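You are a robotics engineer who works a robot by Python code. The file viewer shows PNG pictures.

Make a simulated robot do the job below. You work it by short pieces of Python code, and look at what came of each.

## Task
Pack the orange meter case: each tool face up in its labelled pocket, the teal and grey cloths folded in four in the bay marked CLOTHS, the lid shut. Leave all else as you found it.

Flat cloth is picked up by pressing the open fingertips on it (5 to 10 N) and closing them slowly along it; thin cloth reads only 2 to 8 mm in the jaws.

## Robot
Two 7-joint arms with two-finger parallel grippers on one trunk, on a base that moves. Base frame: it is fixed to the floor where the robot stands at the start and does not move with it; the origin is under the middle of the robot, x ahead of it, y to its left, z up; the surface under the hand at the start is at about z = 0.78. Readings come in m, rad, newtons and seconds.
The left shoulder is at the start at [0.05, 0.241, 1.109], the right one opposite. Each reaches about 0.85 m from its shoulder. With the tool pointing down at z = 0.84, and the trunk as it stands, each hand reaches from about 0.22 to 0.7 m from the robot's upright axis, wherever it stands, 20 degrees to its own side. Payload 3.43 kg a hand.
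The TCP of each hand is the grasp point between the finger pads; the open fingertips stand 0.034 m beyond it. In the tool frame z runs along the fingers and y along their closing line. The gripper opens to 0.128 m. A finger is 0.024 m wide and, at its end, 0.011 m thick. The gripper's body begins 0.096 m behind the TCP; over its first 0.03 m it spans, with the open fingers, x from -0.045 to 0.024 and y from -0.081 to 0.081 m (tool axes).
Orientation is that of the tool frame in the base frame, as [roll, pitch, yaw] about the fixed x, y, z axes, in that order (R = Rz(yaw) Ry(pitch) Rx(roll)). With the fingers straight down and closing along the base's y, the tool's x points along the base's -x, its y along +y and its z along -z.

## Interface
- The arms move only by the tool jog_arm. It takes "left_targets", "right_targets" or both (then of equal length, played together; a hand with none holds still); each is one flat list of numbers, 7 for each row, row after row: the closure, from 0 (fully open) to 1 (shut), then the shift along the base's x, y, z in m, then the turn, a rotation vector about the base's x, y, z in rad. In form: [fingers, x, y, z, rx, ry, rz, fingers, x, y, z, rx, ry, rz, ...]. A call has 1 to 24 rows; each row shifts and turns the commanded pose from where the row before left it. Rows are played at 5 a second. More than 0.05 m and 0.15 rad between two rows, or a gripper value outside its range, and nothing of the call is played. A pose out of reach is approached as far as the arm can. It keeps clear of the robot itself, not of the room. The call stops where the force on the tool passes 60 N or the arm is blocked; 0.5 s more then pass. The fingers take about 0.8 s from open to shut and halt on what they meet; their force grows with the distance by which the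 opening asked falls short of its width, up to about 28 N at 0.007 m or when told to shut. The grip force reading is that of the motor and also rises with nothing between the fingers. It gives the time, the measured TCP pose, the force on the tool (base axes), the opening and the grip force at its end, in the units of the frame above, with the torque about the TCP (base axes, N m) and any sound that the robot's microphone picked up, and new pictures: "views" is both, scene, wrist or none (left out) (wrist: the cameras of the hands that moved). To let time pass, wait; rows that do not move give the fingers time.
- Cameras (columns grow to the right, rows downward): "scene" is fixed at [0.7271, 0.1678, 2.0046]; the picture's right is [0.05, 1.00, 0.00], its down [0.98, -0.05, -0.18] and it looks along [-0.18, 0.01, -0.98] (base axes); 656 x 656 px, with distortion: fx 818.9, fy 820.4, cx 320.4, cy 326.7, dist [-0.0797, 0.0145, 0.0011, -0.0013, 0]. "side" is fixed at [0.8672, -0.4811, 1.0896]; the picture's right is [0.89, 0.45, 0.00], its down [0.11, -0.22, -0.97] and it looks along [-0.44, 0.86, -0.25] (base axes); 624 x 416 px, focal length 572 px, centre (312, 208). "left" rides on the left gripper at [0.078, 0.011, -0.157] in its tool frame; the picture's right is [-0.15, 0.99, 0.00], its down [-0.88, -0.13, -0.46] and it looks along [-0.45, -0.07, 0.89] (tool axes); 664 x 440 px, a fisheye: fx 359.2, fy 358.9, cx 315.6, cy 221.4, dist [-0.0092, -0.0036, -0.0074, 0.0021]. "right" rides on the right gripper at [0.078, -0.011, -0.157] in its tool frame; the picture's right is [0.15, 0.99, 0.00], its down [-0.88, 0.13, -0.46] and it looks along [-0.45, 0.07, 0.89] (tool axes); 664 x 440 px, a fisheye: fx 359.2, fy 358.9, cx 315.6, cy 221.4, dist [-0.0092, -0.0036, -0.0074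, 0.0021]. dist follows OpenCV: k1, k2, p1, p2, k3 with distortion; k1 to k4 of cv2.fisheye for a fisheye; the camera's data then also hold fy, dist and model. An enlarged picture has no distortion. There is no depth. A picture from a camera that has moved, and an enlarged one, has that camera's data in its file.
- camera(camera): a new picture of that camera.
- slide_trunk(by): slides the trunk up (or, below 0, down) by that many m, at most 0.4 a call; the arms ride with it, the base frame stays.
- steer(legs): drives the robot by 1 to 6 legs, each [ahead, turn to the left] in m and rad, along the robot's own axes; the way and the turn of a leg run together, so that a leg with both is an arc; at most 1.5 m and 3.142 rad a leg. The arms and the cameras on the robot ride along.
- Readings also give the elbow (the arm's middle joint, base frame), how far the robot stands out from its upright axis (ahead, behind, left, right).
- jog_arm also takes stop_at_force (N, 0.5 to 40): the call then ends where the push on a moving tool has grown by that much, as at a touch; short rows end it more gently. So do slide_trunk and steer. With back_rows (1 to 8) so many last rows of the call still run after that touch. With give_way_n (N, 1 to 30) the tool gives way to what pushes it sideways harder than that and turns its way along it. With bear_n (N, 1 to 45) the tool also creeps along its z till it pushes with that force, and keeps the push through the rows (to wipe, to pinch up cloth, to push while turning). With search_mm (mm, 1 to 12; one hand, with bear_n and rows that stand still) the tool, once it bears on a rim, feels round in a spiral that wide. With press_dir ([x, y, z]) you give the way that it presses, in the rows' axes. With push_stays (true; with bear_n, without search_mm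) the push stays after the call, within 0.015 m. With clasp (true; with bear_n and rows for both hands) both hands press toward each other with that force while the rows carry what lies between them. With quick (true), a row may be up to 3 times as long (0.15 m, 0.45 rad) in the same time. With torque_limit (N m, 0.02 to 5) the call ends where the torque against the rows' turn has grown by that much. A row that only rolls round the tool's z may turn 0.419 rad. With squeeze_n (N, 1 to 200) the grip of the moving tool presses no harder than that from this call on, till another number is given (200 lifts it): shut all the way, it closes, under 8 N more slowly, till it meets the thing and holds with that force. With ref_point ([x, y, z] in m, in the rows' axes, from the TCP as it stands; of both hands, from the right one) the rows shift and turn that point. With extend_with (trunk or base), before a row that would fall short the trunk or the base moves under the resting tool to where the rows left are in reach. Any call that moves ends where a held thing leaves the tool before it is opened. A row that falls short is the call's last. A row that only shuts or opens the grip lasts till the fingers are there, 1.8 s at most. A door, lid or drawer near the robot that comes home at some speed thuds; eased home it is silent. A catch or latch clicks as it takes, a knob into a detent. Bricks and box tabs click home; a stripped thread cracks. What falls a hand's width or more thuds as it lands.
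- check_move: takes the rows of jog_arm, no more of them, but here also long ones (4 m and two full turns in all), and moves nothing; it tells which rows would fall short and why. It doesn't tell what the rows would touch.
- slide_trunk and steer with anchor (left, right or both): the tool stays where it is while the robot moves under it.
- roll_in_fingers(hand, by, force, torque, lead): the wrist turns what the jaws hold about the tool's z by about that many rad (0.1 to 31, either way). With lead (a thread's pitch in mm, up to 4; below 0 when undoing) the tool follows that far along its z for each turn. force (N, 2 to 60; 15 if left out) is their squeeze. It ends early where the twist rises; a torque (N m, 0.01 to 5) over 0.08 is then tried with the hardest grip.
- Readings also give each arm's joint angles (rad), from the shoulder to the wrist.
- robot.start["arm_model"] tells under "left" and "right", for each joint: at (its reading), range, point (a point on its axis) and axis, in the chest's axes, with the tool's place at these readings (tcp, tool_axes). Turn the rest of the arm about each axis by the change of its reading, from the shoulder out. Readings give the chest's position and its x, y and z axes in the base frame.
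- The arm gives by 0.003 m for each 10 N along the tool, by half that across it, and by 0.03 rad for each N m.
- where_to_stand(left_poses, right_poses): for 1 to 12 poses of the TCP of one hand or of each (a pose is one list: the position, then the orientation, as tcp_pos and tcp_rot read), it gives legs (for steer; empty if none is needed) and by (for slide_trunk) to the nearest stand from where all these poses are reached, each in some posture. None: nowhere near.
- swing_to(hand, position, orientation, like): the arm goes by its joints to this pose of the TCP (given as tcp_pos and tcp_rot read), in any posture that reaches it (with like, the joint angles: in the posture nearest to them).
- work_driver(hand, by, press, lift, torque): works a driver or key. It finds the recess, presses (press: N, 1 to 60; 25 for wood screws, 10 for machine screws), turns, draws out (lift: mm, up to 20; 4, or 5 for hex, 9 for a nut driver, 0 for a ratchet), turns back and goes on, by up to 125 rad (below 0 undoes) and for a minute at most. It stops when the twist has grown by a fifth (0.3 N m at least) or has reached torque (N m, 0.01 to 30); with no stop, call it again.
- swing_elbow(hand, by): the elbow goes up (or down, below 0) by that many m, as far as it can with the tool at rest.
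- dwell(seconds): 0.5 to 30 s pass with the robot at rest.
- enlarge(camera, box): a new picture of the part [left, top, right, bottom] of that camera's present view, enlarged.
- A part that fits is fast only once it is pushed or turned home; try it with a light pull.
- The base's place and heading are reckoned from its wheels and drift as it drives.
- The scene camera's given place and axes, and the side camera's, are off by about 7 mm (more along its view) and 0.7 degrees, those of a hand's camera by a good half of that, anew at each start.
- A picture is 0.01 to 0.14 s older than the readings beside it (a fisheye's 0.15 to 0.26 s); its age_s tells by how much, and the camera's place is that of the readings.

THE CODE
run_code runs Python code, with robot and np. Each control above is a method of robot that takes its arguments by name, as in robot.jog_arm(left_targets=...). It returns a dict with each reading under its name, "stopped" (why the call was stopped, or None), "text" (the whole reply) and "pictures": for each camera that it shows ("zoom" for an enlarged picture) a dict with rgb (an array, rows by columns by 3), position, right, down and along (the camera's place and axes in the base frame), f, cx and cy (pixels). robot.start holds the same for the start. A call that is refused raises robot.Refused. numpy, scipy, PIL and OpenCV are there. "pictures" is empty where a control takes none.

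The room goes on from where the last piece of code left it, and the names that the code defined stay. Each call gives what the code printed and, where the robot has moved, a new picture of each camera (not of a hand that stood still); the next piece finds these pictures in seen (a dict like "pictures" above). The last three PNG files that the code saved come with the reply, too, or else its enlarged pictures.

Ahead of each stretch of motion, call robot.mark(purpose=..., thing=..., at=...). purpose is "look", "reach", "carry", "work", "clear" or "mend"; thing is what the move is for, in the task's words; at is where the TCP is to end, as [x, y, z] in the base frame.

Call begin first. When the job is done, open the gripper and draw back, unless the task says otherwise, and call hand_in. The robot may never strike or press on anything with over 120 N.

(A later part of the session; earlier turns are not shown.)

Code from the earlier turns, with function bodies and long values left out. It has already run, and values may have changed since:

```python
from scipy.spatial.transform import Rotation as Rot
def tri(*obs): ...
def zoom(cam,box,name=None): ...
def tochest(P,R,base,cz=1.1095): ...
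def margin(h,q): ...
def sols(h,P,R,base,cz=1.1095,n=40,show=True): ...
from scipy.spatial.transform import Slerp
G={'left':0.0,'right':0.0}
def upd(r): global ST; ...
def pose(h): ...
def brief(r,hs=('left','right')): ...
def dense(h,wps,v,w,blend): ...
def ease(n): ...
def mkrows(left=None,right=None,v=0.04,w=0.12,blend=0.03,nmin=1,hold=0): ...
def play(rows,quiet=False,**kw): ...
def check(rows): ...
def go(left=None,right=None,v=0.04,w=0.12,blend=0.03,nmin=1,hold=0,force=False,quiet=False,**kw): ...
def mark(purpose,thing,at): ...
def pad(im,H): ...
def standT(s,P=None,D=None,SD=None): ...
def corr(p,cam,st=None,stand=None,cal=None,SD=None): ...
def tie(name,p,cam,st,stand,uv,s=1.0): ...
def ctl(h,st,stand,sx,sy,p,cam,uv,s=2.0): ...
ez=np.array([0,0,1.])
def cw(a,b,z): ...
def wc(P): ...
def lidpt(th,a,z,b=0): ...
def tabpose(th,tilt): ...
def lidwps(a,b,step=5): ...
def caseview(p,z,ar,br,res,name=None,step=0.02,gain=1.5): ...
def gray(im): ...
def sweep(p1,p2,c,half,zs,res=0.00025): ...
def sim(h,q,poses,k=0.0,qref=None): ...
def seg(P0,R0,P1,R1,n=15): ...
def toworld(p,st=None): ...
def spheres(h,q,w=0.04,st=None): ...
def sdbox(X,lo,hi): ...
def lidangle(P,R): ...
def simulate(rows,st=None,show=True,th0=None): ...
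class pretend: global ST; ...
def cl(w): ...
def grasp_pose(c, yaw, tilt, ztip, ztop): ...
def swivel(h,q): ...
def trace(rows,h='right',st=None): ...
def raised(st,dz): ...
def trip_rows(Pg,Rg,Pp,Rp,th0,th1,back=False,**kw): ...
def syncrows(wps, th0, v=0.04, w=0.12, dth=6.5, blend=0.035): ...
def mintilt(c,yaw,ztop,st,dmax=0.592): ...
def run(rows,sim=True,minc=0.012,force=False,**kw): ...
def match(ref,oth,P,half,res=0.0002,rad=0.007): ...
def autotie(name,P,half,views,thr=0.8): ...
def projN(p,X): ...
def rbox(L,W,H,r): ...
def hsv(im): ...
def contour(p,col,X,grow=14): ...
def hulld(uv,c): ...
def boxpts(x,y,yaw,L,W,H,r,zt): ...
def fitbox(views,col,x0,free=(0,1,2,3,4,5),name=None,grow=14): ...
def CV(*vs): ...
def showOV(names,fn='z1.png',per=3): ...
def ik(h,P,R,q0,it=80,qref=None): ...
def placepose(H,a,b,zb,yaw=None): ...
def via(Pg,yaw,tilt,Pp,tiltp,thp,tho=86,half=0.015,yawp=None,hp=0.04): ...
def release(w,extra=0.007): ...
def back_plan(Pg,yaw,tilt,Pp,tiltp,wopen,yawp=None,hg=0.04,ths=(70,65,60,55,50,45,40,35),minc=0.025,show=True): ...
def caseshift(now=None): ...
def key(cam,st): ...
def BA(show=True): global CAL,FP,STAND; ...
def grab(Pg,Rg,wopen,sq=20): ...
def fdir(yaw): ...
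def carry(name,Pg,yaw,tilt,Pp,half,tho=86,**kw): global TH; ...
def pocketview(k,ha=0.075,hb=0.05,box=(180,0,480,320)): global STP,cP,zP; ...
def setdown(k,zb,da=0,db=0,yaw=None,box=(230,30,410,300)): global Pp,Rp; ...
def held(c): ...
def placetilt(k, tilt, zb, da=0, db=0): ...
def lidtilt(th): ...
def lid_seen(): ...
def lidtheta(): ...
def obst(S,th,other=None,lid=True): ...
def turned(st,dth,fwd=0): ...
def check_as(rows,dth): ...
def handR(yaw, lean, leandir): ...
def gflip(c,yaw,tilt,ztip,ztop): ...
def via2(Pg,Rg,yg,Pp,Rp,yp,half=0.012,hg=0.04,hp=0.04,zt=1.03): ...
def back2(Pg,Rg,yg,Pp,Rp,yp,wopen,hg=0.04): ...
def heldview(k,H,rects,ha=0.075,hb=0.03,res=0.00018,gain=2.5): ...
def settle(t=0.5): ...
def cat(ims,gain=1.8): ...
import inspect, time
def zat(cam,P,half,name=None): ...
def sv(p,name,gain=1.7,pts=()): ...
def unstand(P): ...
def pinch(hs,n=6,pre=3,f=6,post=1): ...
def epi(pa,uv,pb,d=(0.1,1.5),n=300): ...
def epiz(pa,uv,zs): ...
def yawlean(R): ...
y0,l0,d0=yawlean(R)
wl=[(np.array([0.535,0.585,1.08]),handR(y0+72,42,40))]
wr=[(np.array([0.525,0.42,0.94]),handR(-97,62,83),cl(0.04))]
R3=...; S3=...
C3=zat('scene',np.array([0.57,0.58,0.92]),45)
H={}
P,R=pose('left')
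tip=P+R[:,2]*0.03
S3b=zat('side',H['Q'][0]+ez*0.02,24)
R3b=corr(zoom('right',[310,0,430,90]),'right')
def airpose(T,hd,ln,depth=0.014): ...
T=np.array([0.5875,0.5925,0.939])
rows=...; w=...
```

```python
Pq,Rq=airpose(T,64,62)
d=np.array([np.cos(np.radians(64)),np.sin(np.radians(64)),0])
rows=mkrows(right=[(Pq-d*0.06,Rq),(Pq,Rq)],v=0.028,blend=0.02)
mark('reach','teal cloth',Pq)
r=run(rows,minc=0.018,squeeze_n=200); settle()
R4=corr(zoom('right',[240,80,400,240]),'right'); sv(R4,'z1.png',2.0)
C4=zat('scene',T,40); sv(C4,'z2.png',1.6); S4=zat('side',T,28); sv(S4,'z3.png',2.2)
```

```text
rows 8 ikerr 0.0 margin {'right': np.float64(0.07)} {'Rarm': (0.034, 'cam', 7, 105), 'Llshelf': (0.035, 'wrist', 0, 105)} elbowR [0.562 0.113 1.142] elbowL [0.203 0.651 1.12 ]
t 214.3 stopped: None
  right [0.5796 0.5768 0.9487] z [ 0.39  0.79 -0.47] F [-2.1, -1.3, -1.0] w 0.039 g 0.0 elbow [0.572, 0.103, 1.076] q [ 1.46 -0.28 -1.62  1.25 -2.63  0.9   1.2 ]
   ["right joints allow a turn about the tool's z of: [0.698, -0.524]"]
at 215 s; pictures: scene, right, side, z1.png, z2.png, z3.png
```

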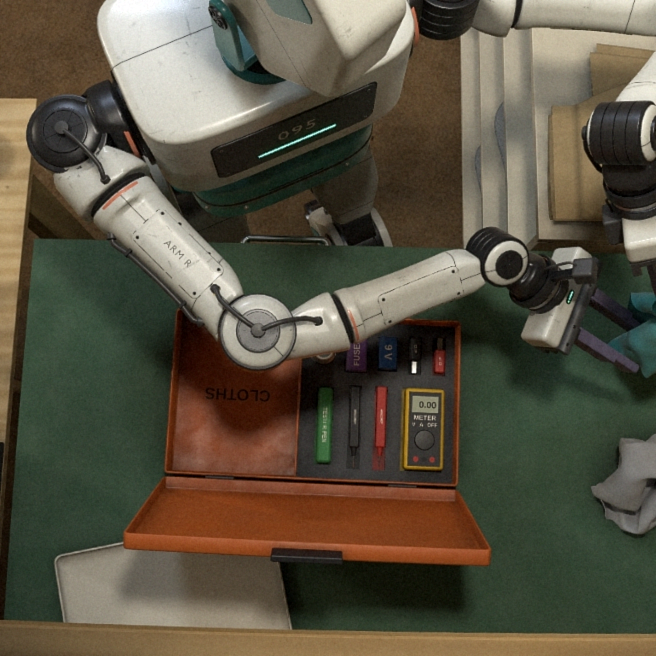

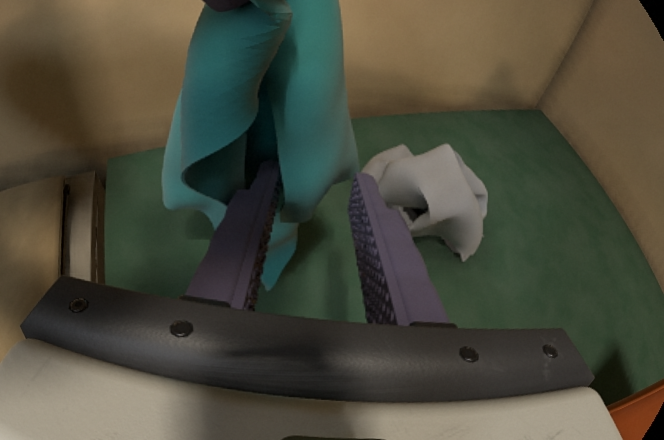

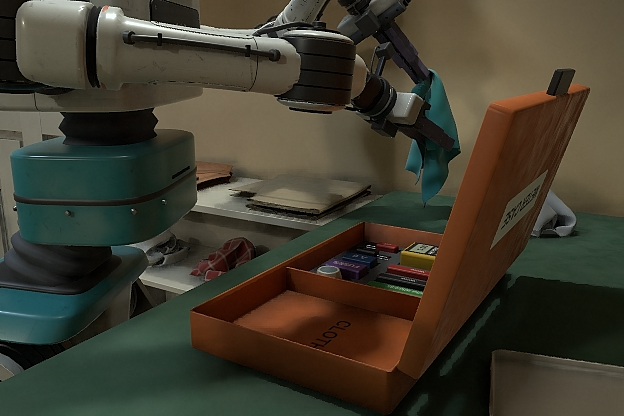

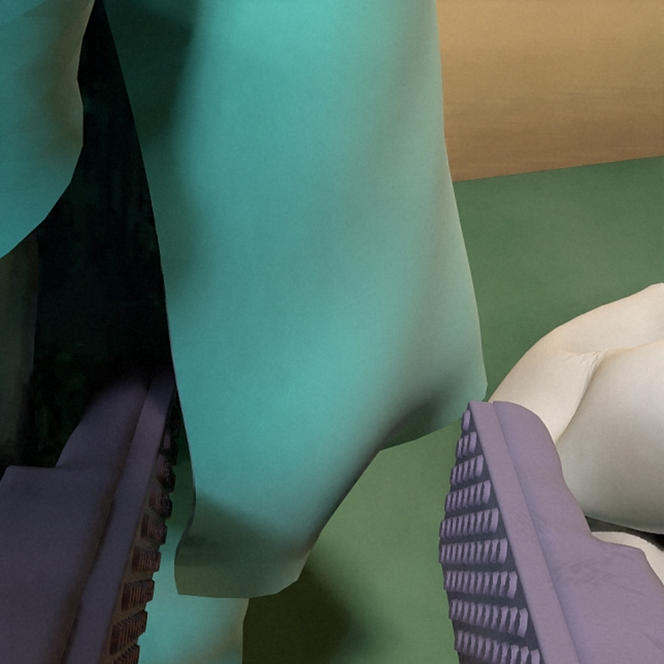

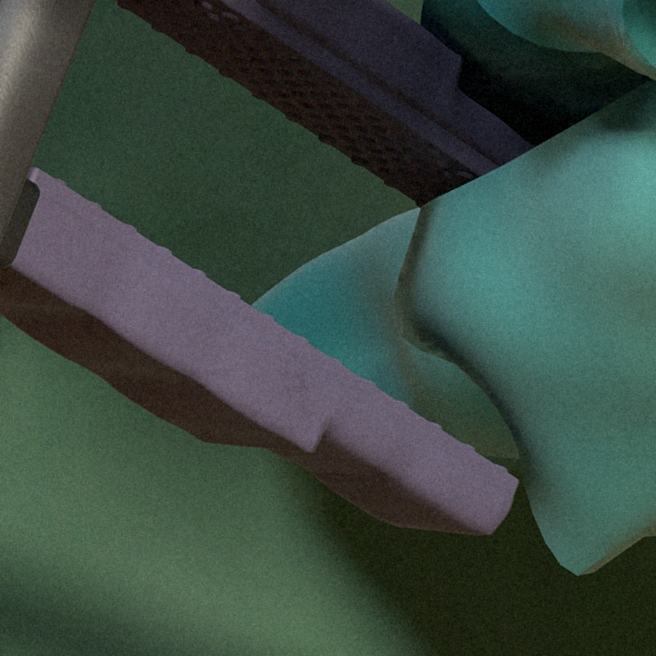

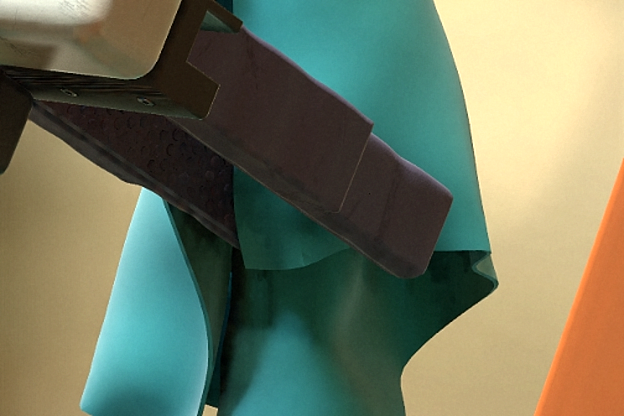

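```python
g0=G['right']
rows={'right':np.array([[g0+(1-g0)*(i+1)/4]+list(-Rq[:,2]*0.001)+[0]*3 for i in range(4)]+[[1]+[0]*6]*2)}
r=play(rows); 
R4=corr(zoom('right',[240,80,400,240]),'right'); sv(R4,'z1.png',2.0)
C4=zat('scene',T,40); sv(C4,'z2.png',1.6); S4=zat('side',T,28); sv(S4,'z3.png',2.2)
```

```text
t 216.7 stopped: None
  right [0.5777 0.5737 0.9511] z [ 0.39  0.79 -0.47] F [-1.6, -0.5, -0.7] w 0.0022 g 6.6 elbow [0.575, 0.101, 1.081] q [ 1.48 -0.27 -1.63  1.28 -2.63  0.9   1.22]
   ["right joints allow a turn about the tool's z of: [0.873, -0.698]"]
at 218 s; pictures: scene, right, side, z1.png, z2.png, z3.png
```

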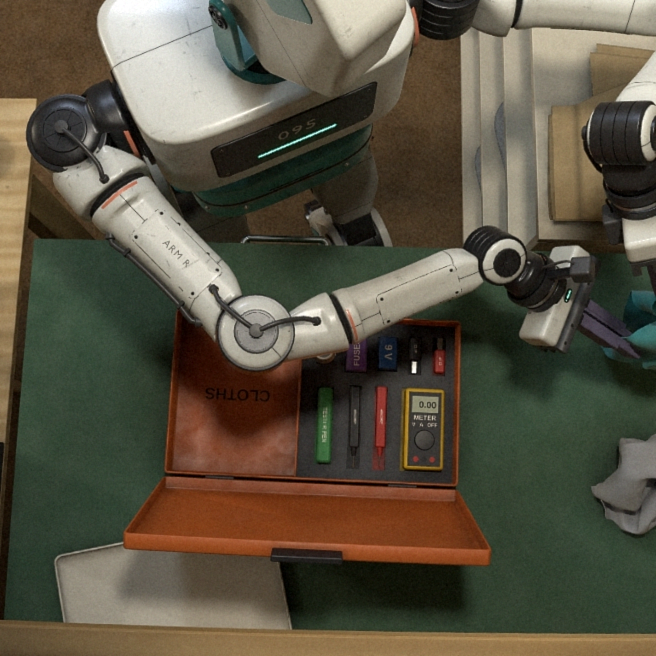

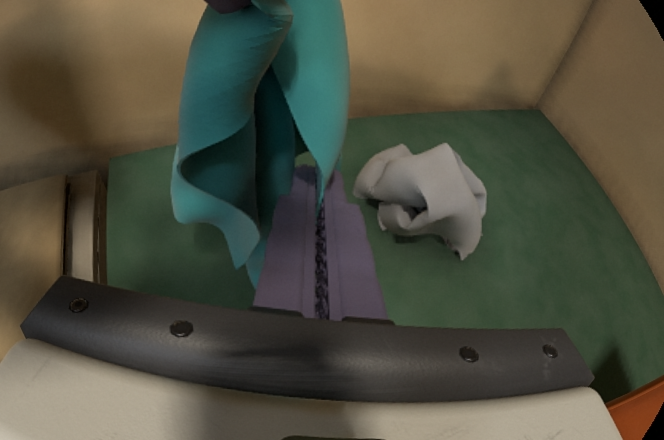

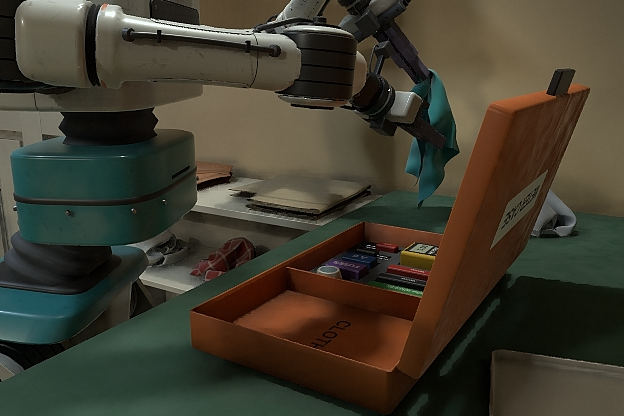

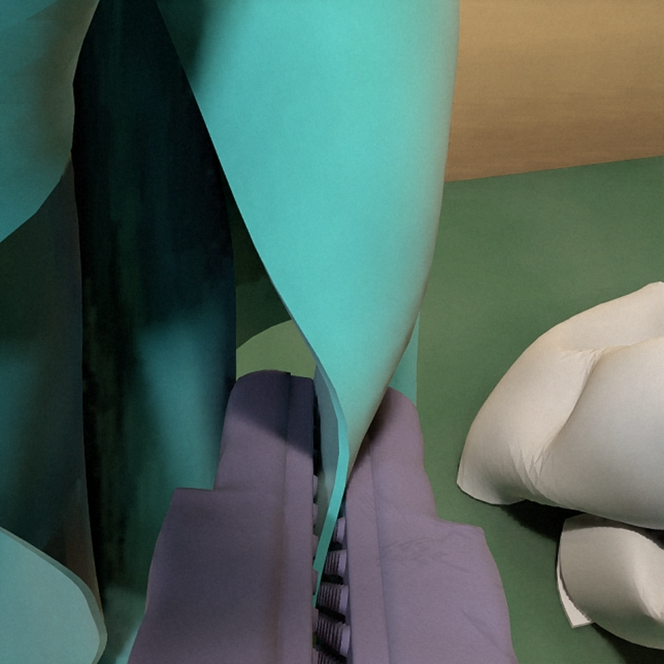

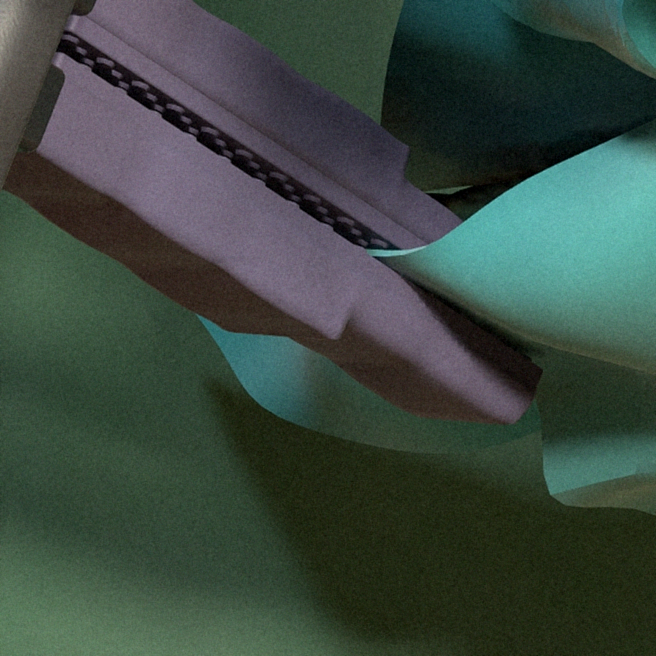

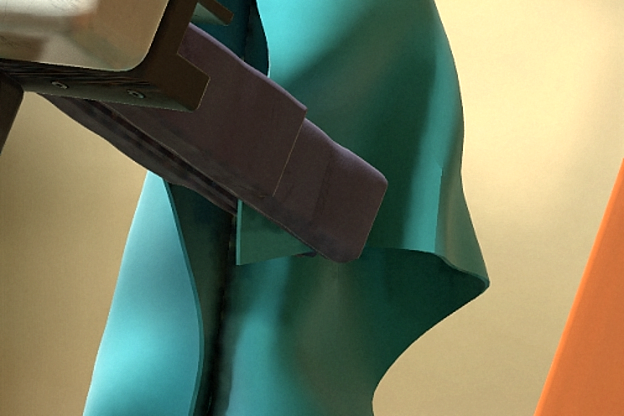

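```python
DL,DR=0.028,0.022
def pp(h): P,R=pose(h); return P+R[:,2]*(DL if h=='left' else DR)
def wp(h,X,R,g=None): return (np.array(X,float)-R[:,2]*(DL if h=='left' else DR),R,g)
print(pp('left').round(3),pp('right').round(3),np.linalg.norm(pp('left')-pp('right')))
wl=[wp('left',[0.575,0.64,1.045],handR(225,38,30)),wp('left',[0.595,0.665,1.02],handR(185,34,15))]
wr=[wp('right',[0.59,0.54,0.965],handR(-105,46,72)),wp('right',[0.595,0.52,1.01],handR(-92,26,80))]
rows=mkrows(left=wl,right=wr,w=0.125); st,w=simulate(rows); print(check(rows))
def seps(rows):
    c={h:list(pose(h)) for h in('left','right')}; o=[]
    for i in range(len(next(iter(rows.values())))):
        for h in rows: c[h][0]=c[h][0]+rows[h][i,1:4]; c[h][1]=Rot.from_rotvec(rows[h][i,4:]).as_matrix()@c[h][1]
        o.append(np.linalg.norm(c['left'][0]+c['left'][1][:,2]*DL-c['right'][0]-c['right'][1][:,2]*DR))
    return np.round(o,3)
print(seps(rows))
```

```text
[0.55  0.597 1.059] [0.586 0.591 0.941] 0.12387588633530296
rows 13 ikerr 0.0 margin {'left': np.float64(0.26), 'right': np.float64(0.03)} {'Rarm': (0.032, 'cam', 0, 105), 'Llshelf': (0.017, 'wrist', 4, 105)} elbowR [0.546 0.118 1.187] elbowL [0.176 0.653 1.123]
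right hand would fall short: row 12 (row 12: the arm would meet the robot's body; short by 0.005 m and 0.035 rad; the last pose is in reach with the trunk moved by 0.1 m; with extend_with the robot looks for a place from which the rows are in reach)
[0.121 0.117 0.115 0.117 0.121 0.125 0.127 0.128 0.13  0.133 0.138 0.143
 0.145]
at 218 s; pictures: scene, side
```

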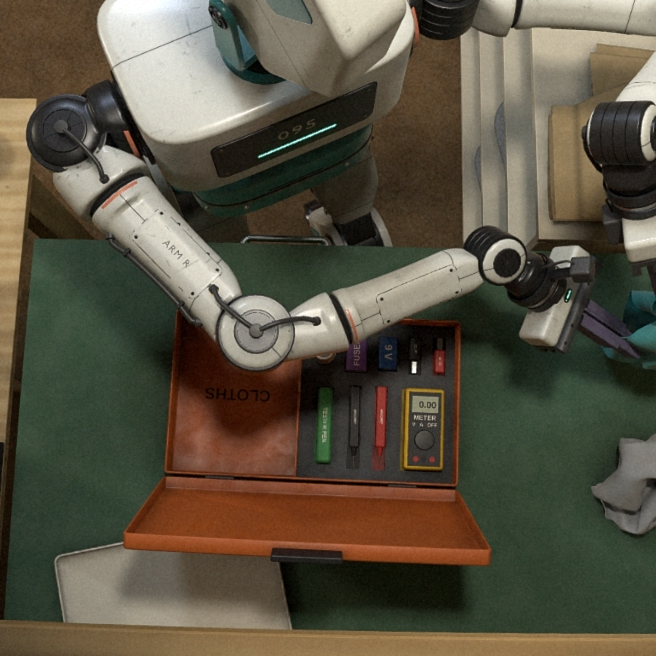

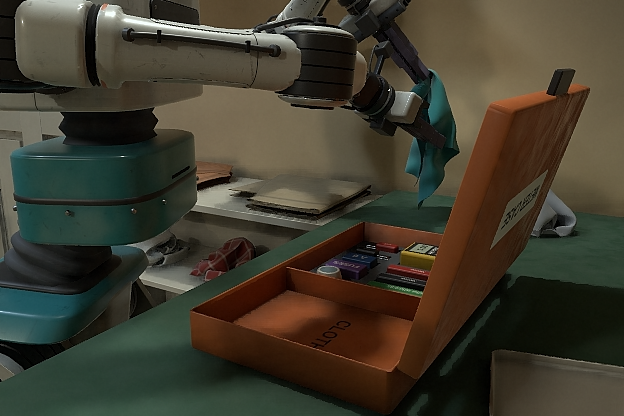

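```python
wl=[wp('left',[0.57,0.605,1.045],handR(225,40,30)),wp('left',[0.585,0.615,1.03],handR(185,36,12))]
wr=[wp('right',[0.588,0.51,0.965],handR(-105,48,74)),wp('right',[0.585,0.47,1.02],handR(-92,32,85))]
rows=mkrows(left=wl,right=wr,w=0.125); print(seps(rows))
mark('work','teal cloth',wl[-1][0])
r=run(rows,minc=0.02); settle(1.0)
c=np.array([0.59,0.58,0.92])
S5=zat('side',c,62); C5=zat('scene',c,80); L5=corr(zoom('left',[170,0,480,310]),'left')
sv(S5,'z1.png',2.2); sv(C5,'z2.png',1.6); sv(L5,'z3.png',1.9)
```

```text
[0.121 0.117 0.115 0.116 0.119 0.122 0.124 0.126 0.128 0.132 0.137 0.142
 0.145]
rows 13 ikerr 0.0 margin {'left': np.float64(0.26), 'right': np.float64(0.14)} {'Rarm': (0.033, 'cam', 0, 105), 'Llshelf': (0.024, 'wrist', 6, 105)} elbowR [0.602 0.04  1.202] elbowL [0.165 0.653 1.126]
t 221.3 stopped: None
  left [0.5686 0.6104 1.0533] z [ 0.58  0.12 -0.81] F [0.8, -1.9, 2.0] w 0.0045 g 17.1 elbow [0.172, 0.654, 1.112] q [ 1.51  1.22 -1.04  1.91 -1.74  1.47  0.36]
  right [0.5842 0.4588 1.0386] z [ 0.04  0.53 -0.85] F [-0.8, 4.1, -0.9] w 0.0022 g 7.4 elbow [0.609, 0.042, 1.177] q [ 1.78 -0.05 -1.41  1.29 -1.56  1.23  0.23]
   ["left joints allow a turn about the tool's z of: [3.316, -2.618]", "right joints allow a turn about the tool's z of: [2.793, -3.142]"]
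at 223 s; pictures: scene, right, left, side, z1.png, z2.png, z3.png
```

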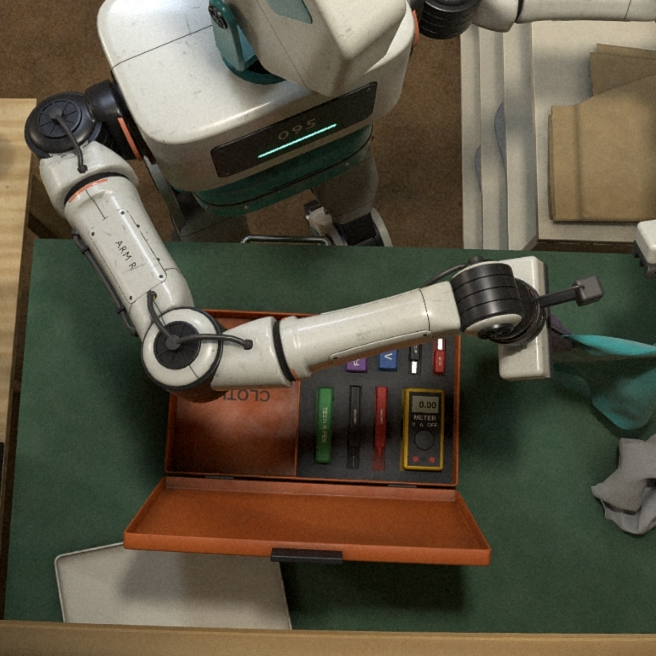

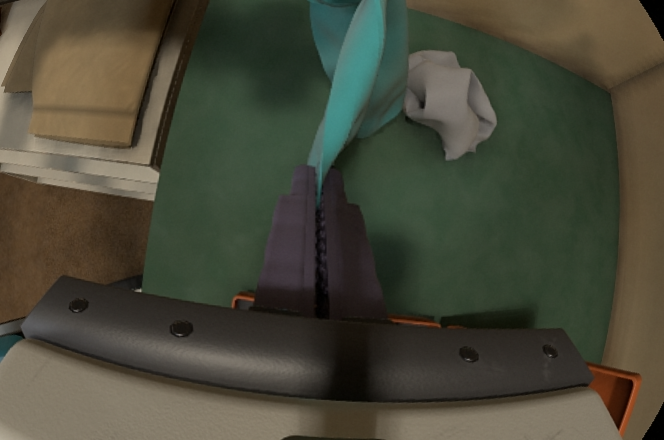

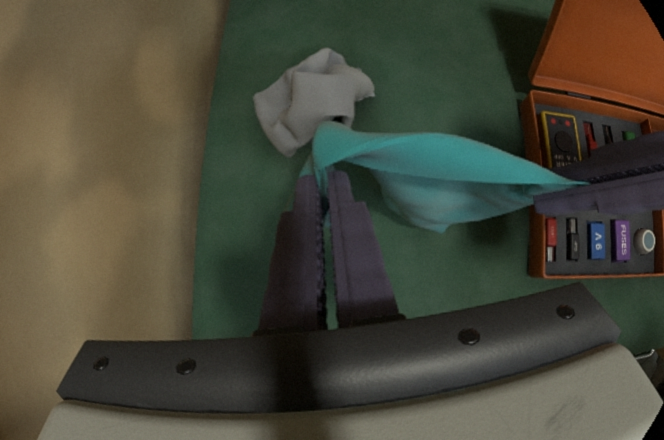

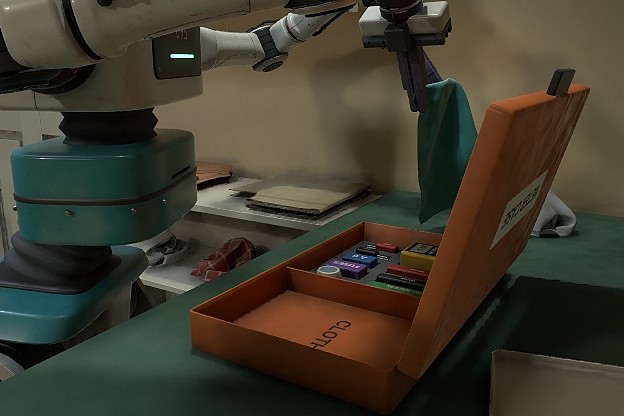

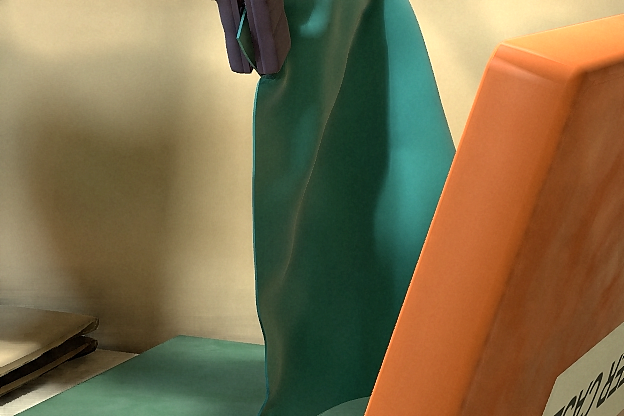

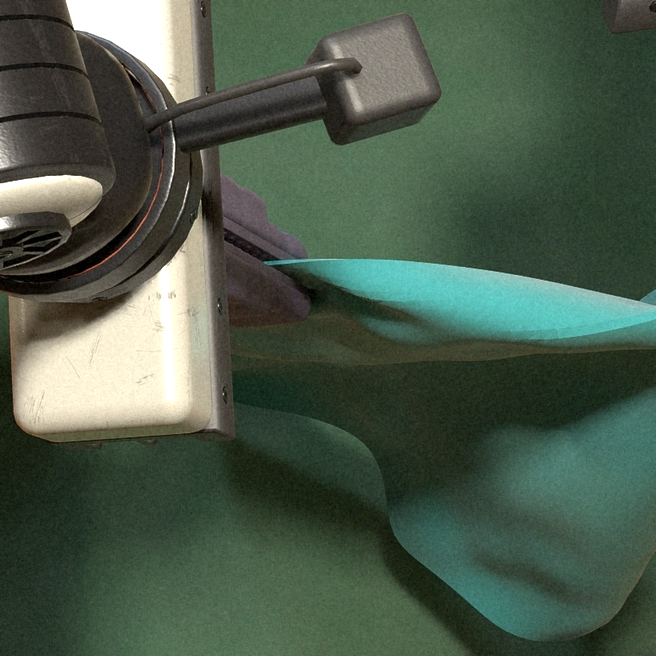

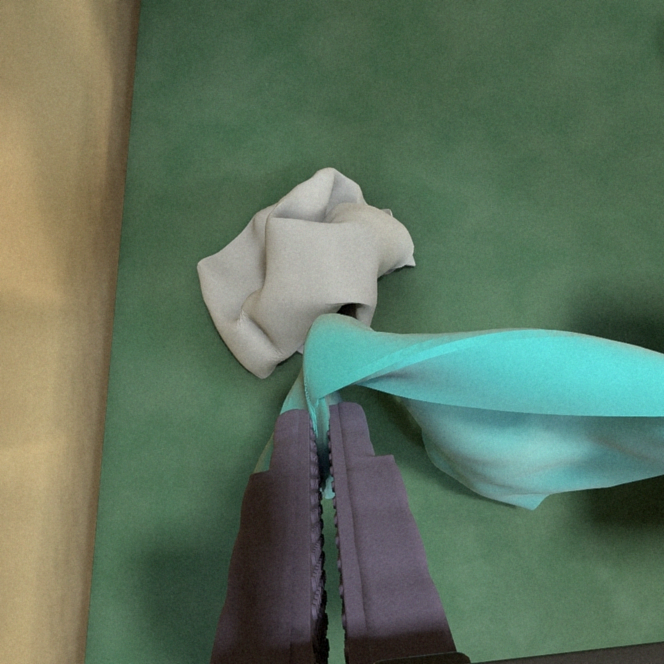

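```python
R5=corr(zoom('right',[250,0,470,10]),'right'); sv(R5,'z1.png',2.0)
L5b=corr(zoom('left',[240,100,400,260]),'left'); sv(L5b,'z2.png',2.0)
S5b=corr(zoom('side',[400,60,500,235]),'side'); sv(S5b,'z3.png',2.6)
```

```text
at 223 s; pictures: z1.png, z2.png, z3.png
```

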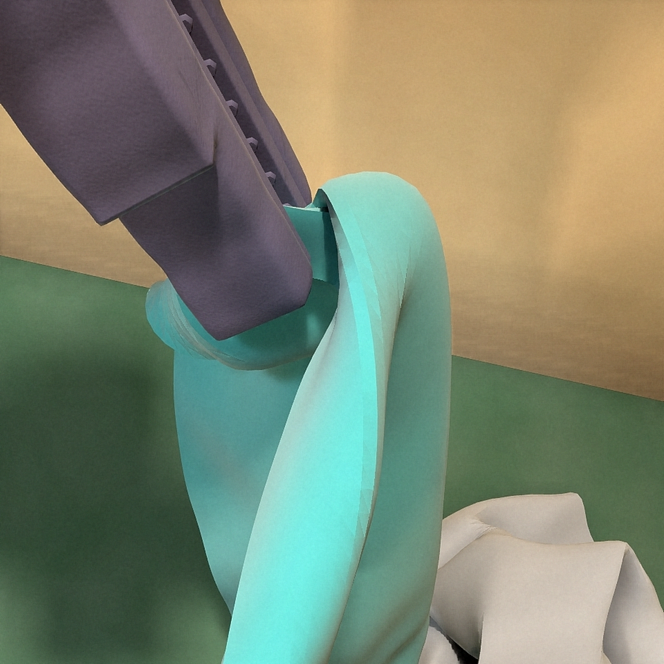

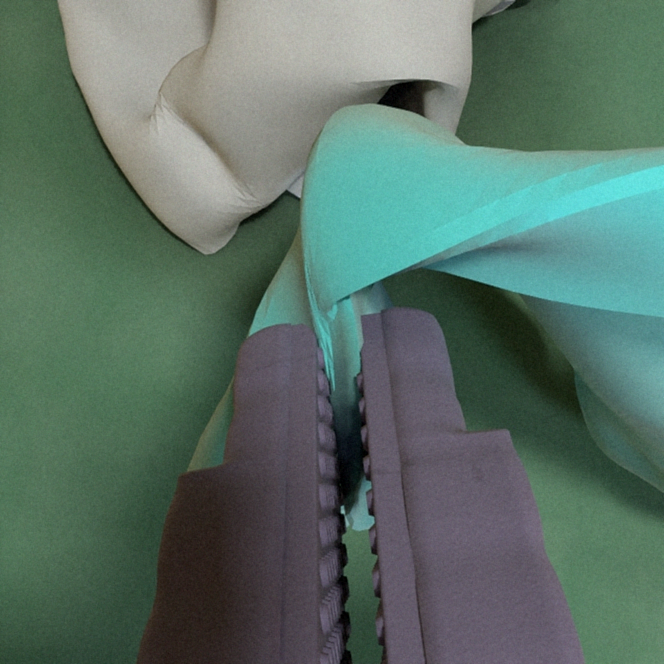

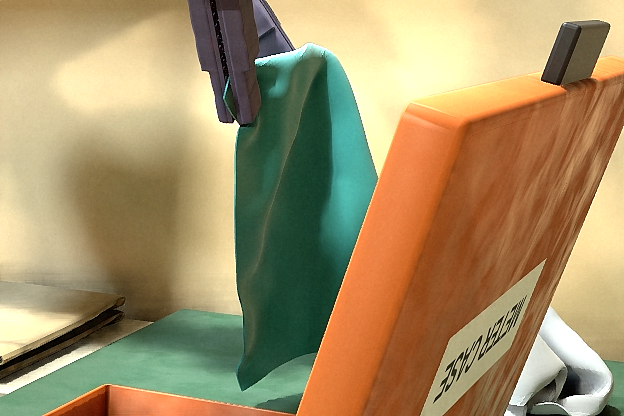

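```python
yR,yL=0.462,0.627
wl=[wp('left',[0.53,0.62,1.05],handR(145,48,12)),wp('left',[0.47,yL,1.045],handR(105,55,20))]
wr=[wp('right',[0.53,0.465,1.045],handR(-91,33,88)),wp('right',[0.47,yR,1.04],handR(-90,35,92))]
rows=mkrows(left=wl,right=wr,w=0.125); print(seps(rows)); st,w=simulate(rows); print(check(rows)); trace(rows,'left'); trace(rows,'right')
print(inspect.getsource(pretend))
```

```text
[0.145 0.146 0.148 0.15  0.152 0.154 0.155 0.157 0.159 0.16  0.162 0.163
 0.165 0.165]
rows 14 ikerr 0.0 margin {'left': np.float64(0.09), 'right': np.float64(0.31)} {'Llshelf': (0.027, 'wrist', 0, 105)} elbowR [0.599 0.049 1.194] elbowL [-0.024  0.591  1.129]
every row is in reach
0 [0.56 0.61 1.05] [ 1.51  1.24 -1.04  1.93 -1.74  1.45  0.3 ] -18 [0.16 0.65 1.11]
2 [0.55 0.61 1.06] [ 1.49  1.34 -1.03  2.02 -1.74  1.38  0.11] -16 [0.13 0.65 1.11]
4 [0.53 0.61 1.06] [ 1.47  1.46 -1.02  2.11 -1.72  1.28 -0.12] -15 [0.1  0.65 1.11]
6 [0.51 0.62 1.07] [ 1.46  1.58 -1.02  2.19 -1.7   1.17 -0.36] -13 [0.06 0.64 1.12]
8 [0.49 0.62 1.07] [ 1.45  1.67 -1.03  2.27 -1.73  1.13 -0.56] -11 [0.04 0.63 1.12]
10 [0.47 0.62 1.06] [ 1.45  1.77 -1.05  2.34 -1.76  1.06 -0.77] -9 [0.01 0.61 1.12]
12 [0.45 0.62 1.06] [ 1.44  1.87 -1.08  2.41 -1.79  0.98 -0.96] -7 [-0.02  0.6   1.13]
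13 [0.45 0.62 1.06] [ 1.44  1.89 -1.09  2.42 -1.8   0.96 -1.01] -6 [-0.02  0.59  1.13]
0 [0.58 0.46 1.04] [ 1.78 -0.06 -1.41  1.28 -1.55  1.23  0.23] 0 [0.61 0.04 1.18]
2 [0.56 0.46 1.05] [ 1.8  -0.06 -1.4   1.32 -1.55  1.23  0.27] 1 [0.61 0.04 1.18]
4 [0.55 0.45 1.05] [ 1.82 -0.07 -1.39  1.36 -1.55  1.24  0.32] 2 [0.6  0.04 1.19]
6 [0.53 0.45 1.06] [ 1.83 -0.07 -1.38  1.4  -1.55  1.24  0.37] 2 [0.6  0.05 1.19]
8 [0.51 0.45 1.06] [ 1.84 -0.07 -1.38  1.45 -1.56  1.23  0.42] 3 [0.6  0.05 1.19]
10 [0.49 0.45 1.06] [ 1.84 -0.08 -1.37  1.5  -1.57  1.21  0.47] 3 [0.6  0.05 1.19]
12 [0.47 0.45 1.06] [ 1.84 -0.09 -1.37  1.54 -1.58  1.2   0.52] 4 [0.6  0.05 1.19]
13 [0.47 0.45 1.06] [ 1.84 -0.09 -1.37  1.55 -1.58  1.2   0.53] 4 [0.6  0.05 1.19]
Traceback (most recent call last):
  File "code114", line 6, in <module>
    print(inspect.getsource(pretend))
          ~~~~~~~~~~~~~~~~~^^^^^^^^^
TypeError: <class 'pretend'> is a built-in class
at 223 s; pictures: scene, side
```

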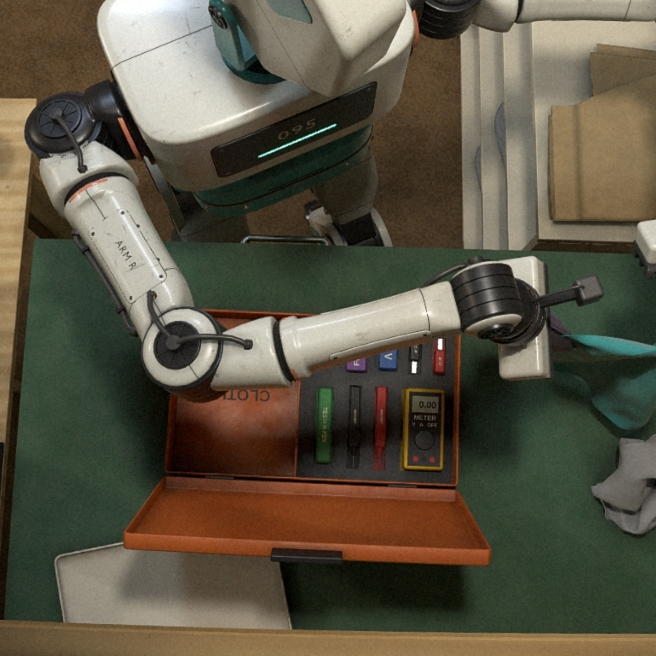

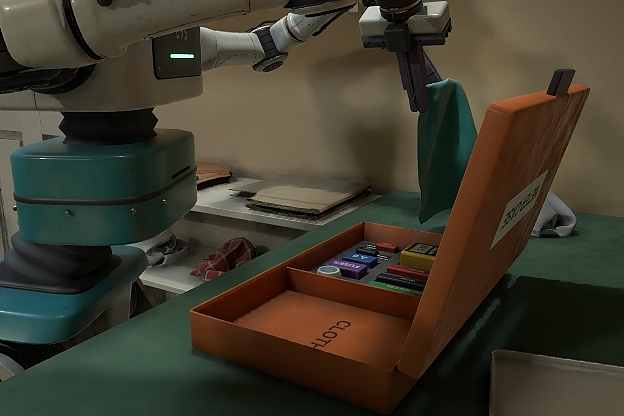

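```python
wl=[wp('left',[0.53,0.62,1.048],handR(145,46,12)),wp('left',[0.475,yL,1.045],handR(105,48,18))]
wr=[wp('right',[0.53,0.465,1.045],handR(-91,33,88)),wp('right',[0.475,yR,1.04],handR(-90,33,90))]
rows=mkrows(left=wl,right=wr,w=0.125)
mark('work','teal cloth',wl[-1][0])
r=run(rows,minc=0.02); settle(0.5)
c=np.array([0.48,0.57,0.92])
S6=zat('side',c,62); L6=corr(zoom('left',[200,0,560,20]),'left'); R6=corr(zoom('right',[200,0,470,20]),'right')
sv(S6,'z1.png',2.4); sv(L6,'z2.png',1.8); sv(R6,'z3.png',1.9)
```

```text
rows 14 ikerr 0.0 margin {'left': np.float64(0.2), 'right': np.float64(0.29)} {'Llshelf': (0.027, 'wrist', 0, 105)} elbowR [0.594 0.055 1.199] elbowL [0.008 0.612 1.124]
t 226.2 stopped: None
  left [0.4555 0.6207 1.064 ] z [ 0.71  0.23 -0.66] F [4.0, -4.9, 0.7] w 0.004 g 17.2 elbow [0.007, 0.611, 1.121] q [ 1.51  1.78 -1.06  2.32 -1.67  1.15 -1.06]
  right [0.4745 0.4505 1.0575] z [ 0.01  0.54 -0.84] F [0.6, 3.9, -1.6] w 0.0022 g 7.5 elbow [0.595, 0.053, 1.199] q [ 1.86 -0.11 -1.38  1.52 -1.57  1.24  0.52]
   ["left joints allow a turn about the tool's z of: [1.92, -4.014]", "right joints allow a turn about the tool's z of: [2.443, -3.491]"]
at 228 s; pictures: scene, right, left, side, z1.png, z2.png, z3.png
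```

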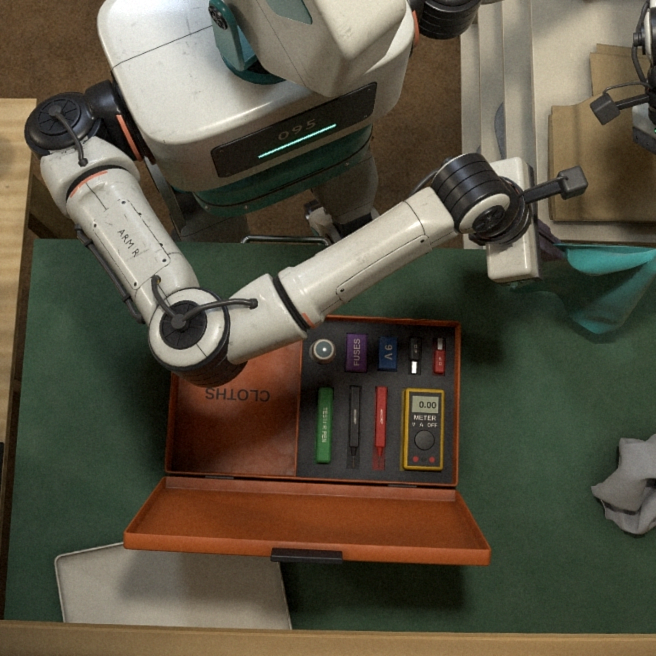

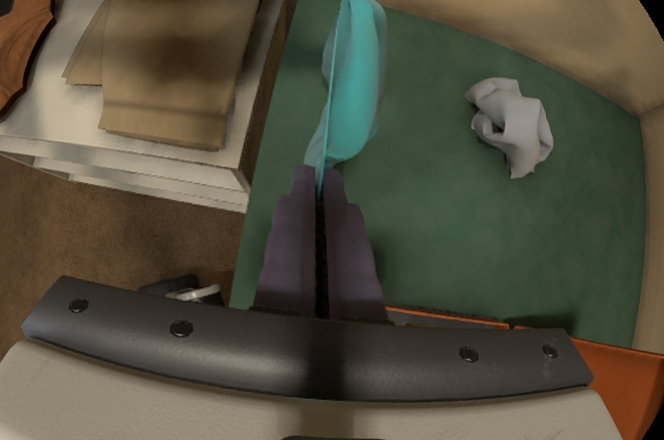

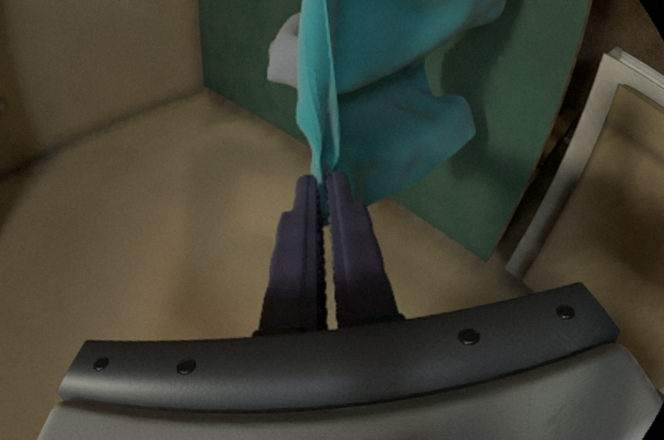

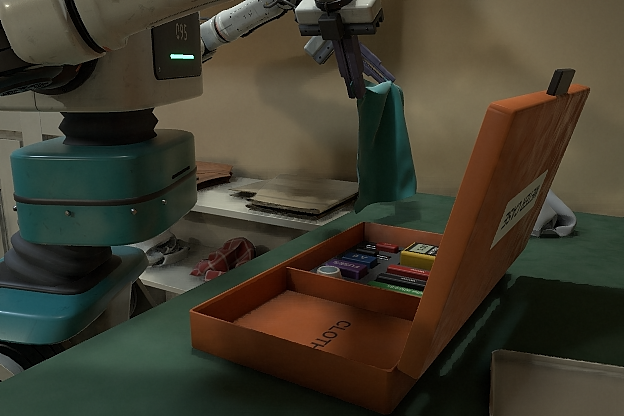

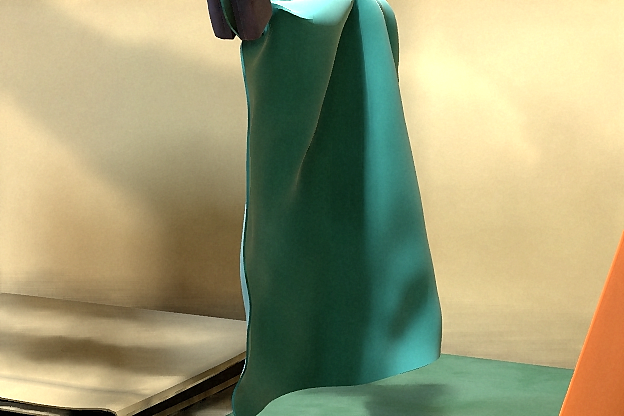

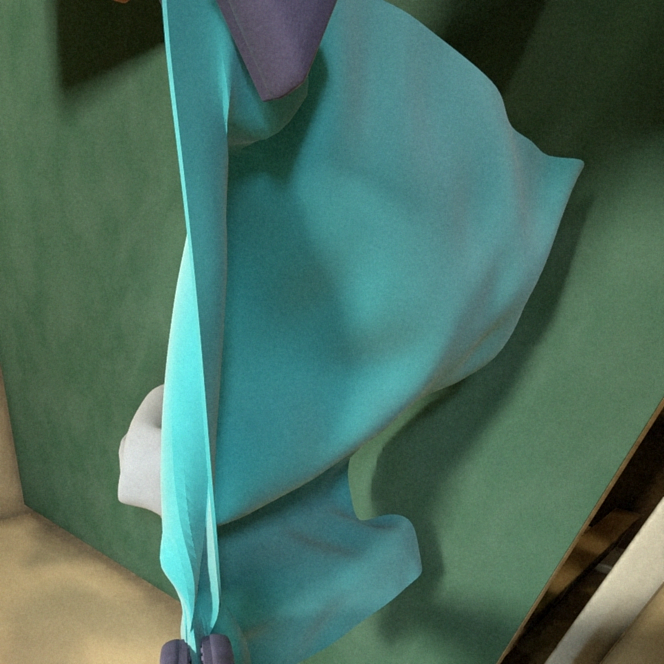

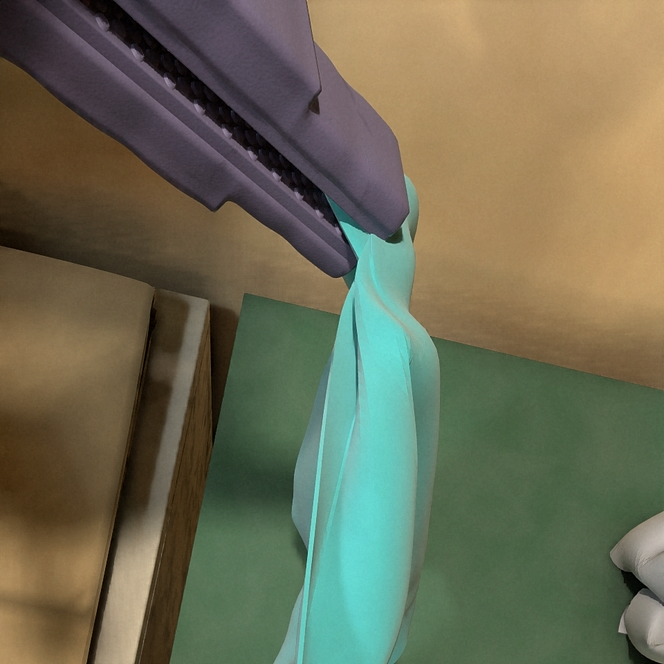

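```python
yL=0.624
wl=[wp('left',[0.53,yL,0.995],handR(102,40,18)),wp('left',[0.62,yL,0.925],handR(98,28,18)),wp('left',[0.69,yL,0.865],handR(95,20,20))]
wr=[wp('right',[0.53,yR,0.992],handR(-90,31,88)),wp('right',[0.62,yR,0.922],handR(-90,28,78)),wp('right',[0.69,yR,0.862],handR(-90,27,68))]
def mk2(wl,wr,n,blend=0.35,hold=0):
    # both hands in step: waypoint k of each hand is passed at the same time
    W={h:w for h,w in(('left',wl),('right',wr)) if w}; T={}
    for h,w in W.items():
        p,R=pose(h); Ps=[p]+[np.array(x[0],float) for x in w]; Rs=[R]; gs=[G[h]]
        for x in w: Rs.append(Rs[-1] if len(x)<2 or x[1] is None else x[1]); gs.append(gs[-1] if len(x)<3 or x[2] is None else x[2])
        T[h]=(np.array(Ps),Rs,gs)
    m=len(next(iter(W.values()))); c=[0]
    for i in range(m): c.append(c[-1]+max(max(np.linalg.norm(t[0][i+1]-t[0][i])/0.04,Rot.from_matrix(t[1][i+1]@t[1][i].T).magnitude()/0.13,1e-3) for t in T.values()))
    c=np.array(c); out={}
    for h,(Ps,Rs,gs) in T.items():
        sl=Slerp(c,Rot.from_matrix(np.array(Rs))); p,R=pose(h); rows=[]
        for s in ease(n):
            s=float(np.clip(s*c[-1],0,c[-1])); b=min(blend*np.diff(c).min(),s,c[-1]-s); ss=s+np.linspace(-b,b,9)
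            P=np.array([np.interp(ss,c,Ps[:,k]).mean() for k in range(3)]); Rn=sl(s).as_matrix()
            rows.append([float(np.interp(s,c,gs))]+list(P-p)+list(Rot.from_matrix(Rn@R.T).as_rotvec())); p,R=P,Rn
        rows+=[[rows[-1][0]]+[0]*6]*hold; out[h]=np.array(rows,float)
    return out
rows=mk2(wl,wr,13); print(seps(rows))
mark('work','teal cloth',wl[-1][0])
r=run(rows,minc=0.015); settle(0.5)
c=np.array([0.58,0.57,0.80])
C7=zat('scene',c,110); S7=zat('side',c,62); L7=corr(zoom('left',[250,0,664,300]),'left')
sv(C7,'z1.png',1.6); sv(S7,'z2.png',2.2); sv(L7,'z3.png',1.9)
```

```text
[0.164 0.163 0.163 0.162 0.162 0.162 0.162 0.162 0.162 0.162 0.162 0.162
 0.162]
rows 13 ikerr 0.0 margin {'left': np.float64(0.22), 'right': np.float64(0.3)} {'Rarm': (0.019, 'cam', 12, 105), 'Llshelf': (0.053, 'wrist', 0, 105)} elbowR [0.607 0.059 1.107] elbowL [0.308 0.616 1.076]
t 230.8 stopped: None
  left [0.6804 0.6213 0.8915] z [ 0.32  0.13 -0.94] F [2.1, -0.8, 0.1] w 0.004 g 17.6 elbow [0.307, 0.617, 1.076] q [ 1.42  0.76 -1.3   1.32 -1.9   1.4  -1.33]
  right [0.6862 0.4517 0.8817] z [ 0.16  0.42 -0.89] F [-2.5, -2.1, 0.5] w 0.0022 g 7.0 elbow [0.61, 0.054, 1.106] q [ 1.57 -0.09 -1.63  1.04 -1.7   1.07 -0.02]
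   ["left joints allow a turn about the tool's z of: [1.571, -4.712]", "right joints allow a turn about the tool's z of: [2.967, -2.967]"]
at 231 s; pictures: scene, right, left, side, z1.png, z2.png, z3.png
```

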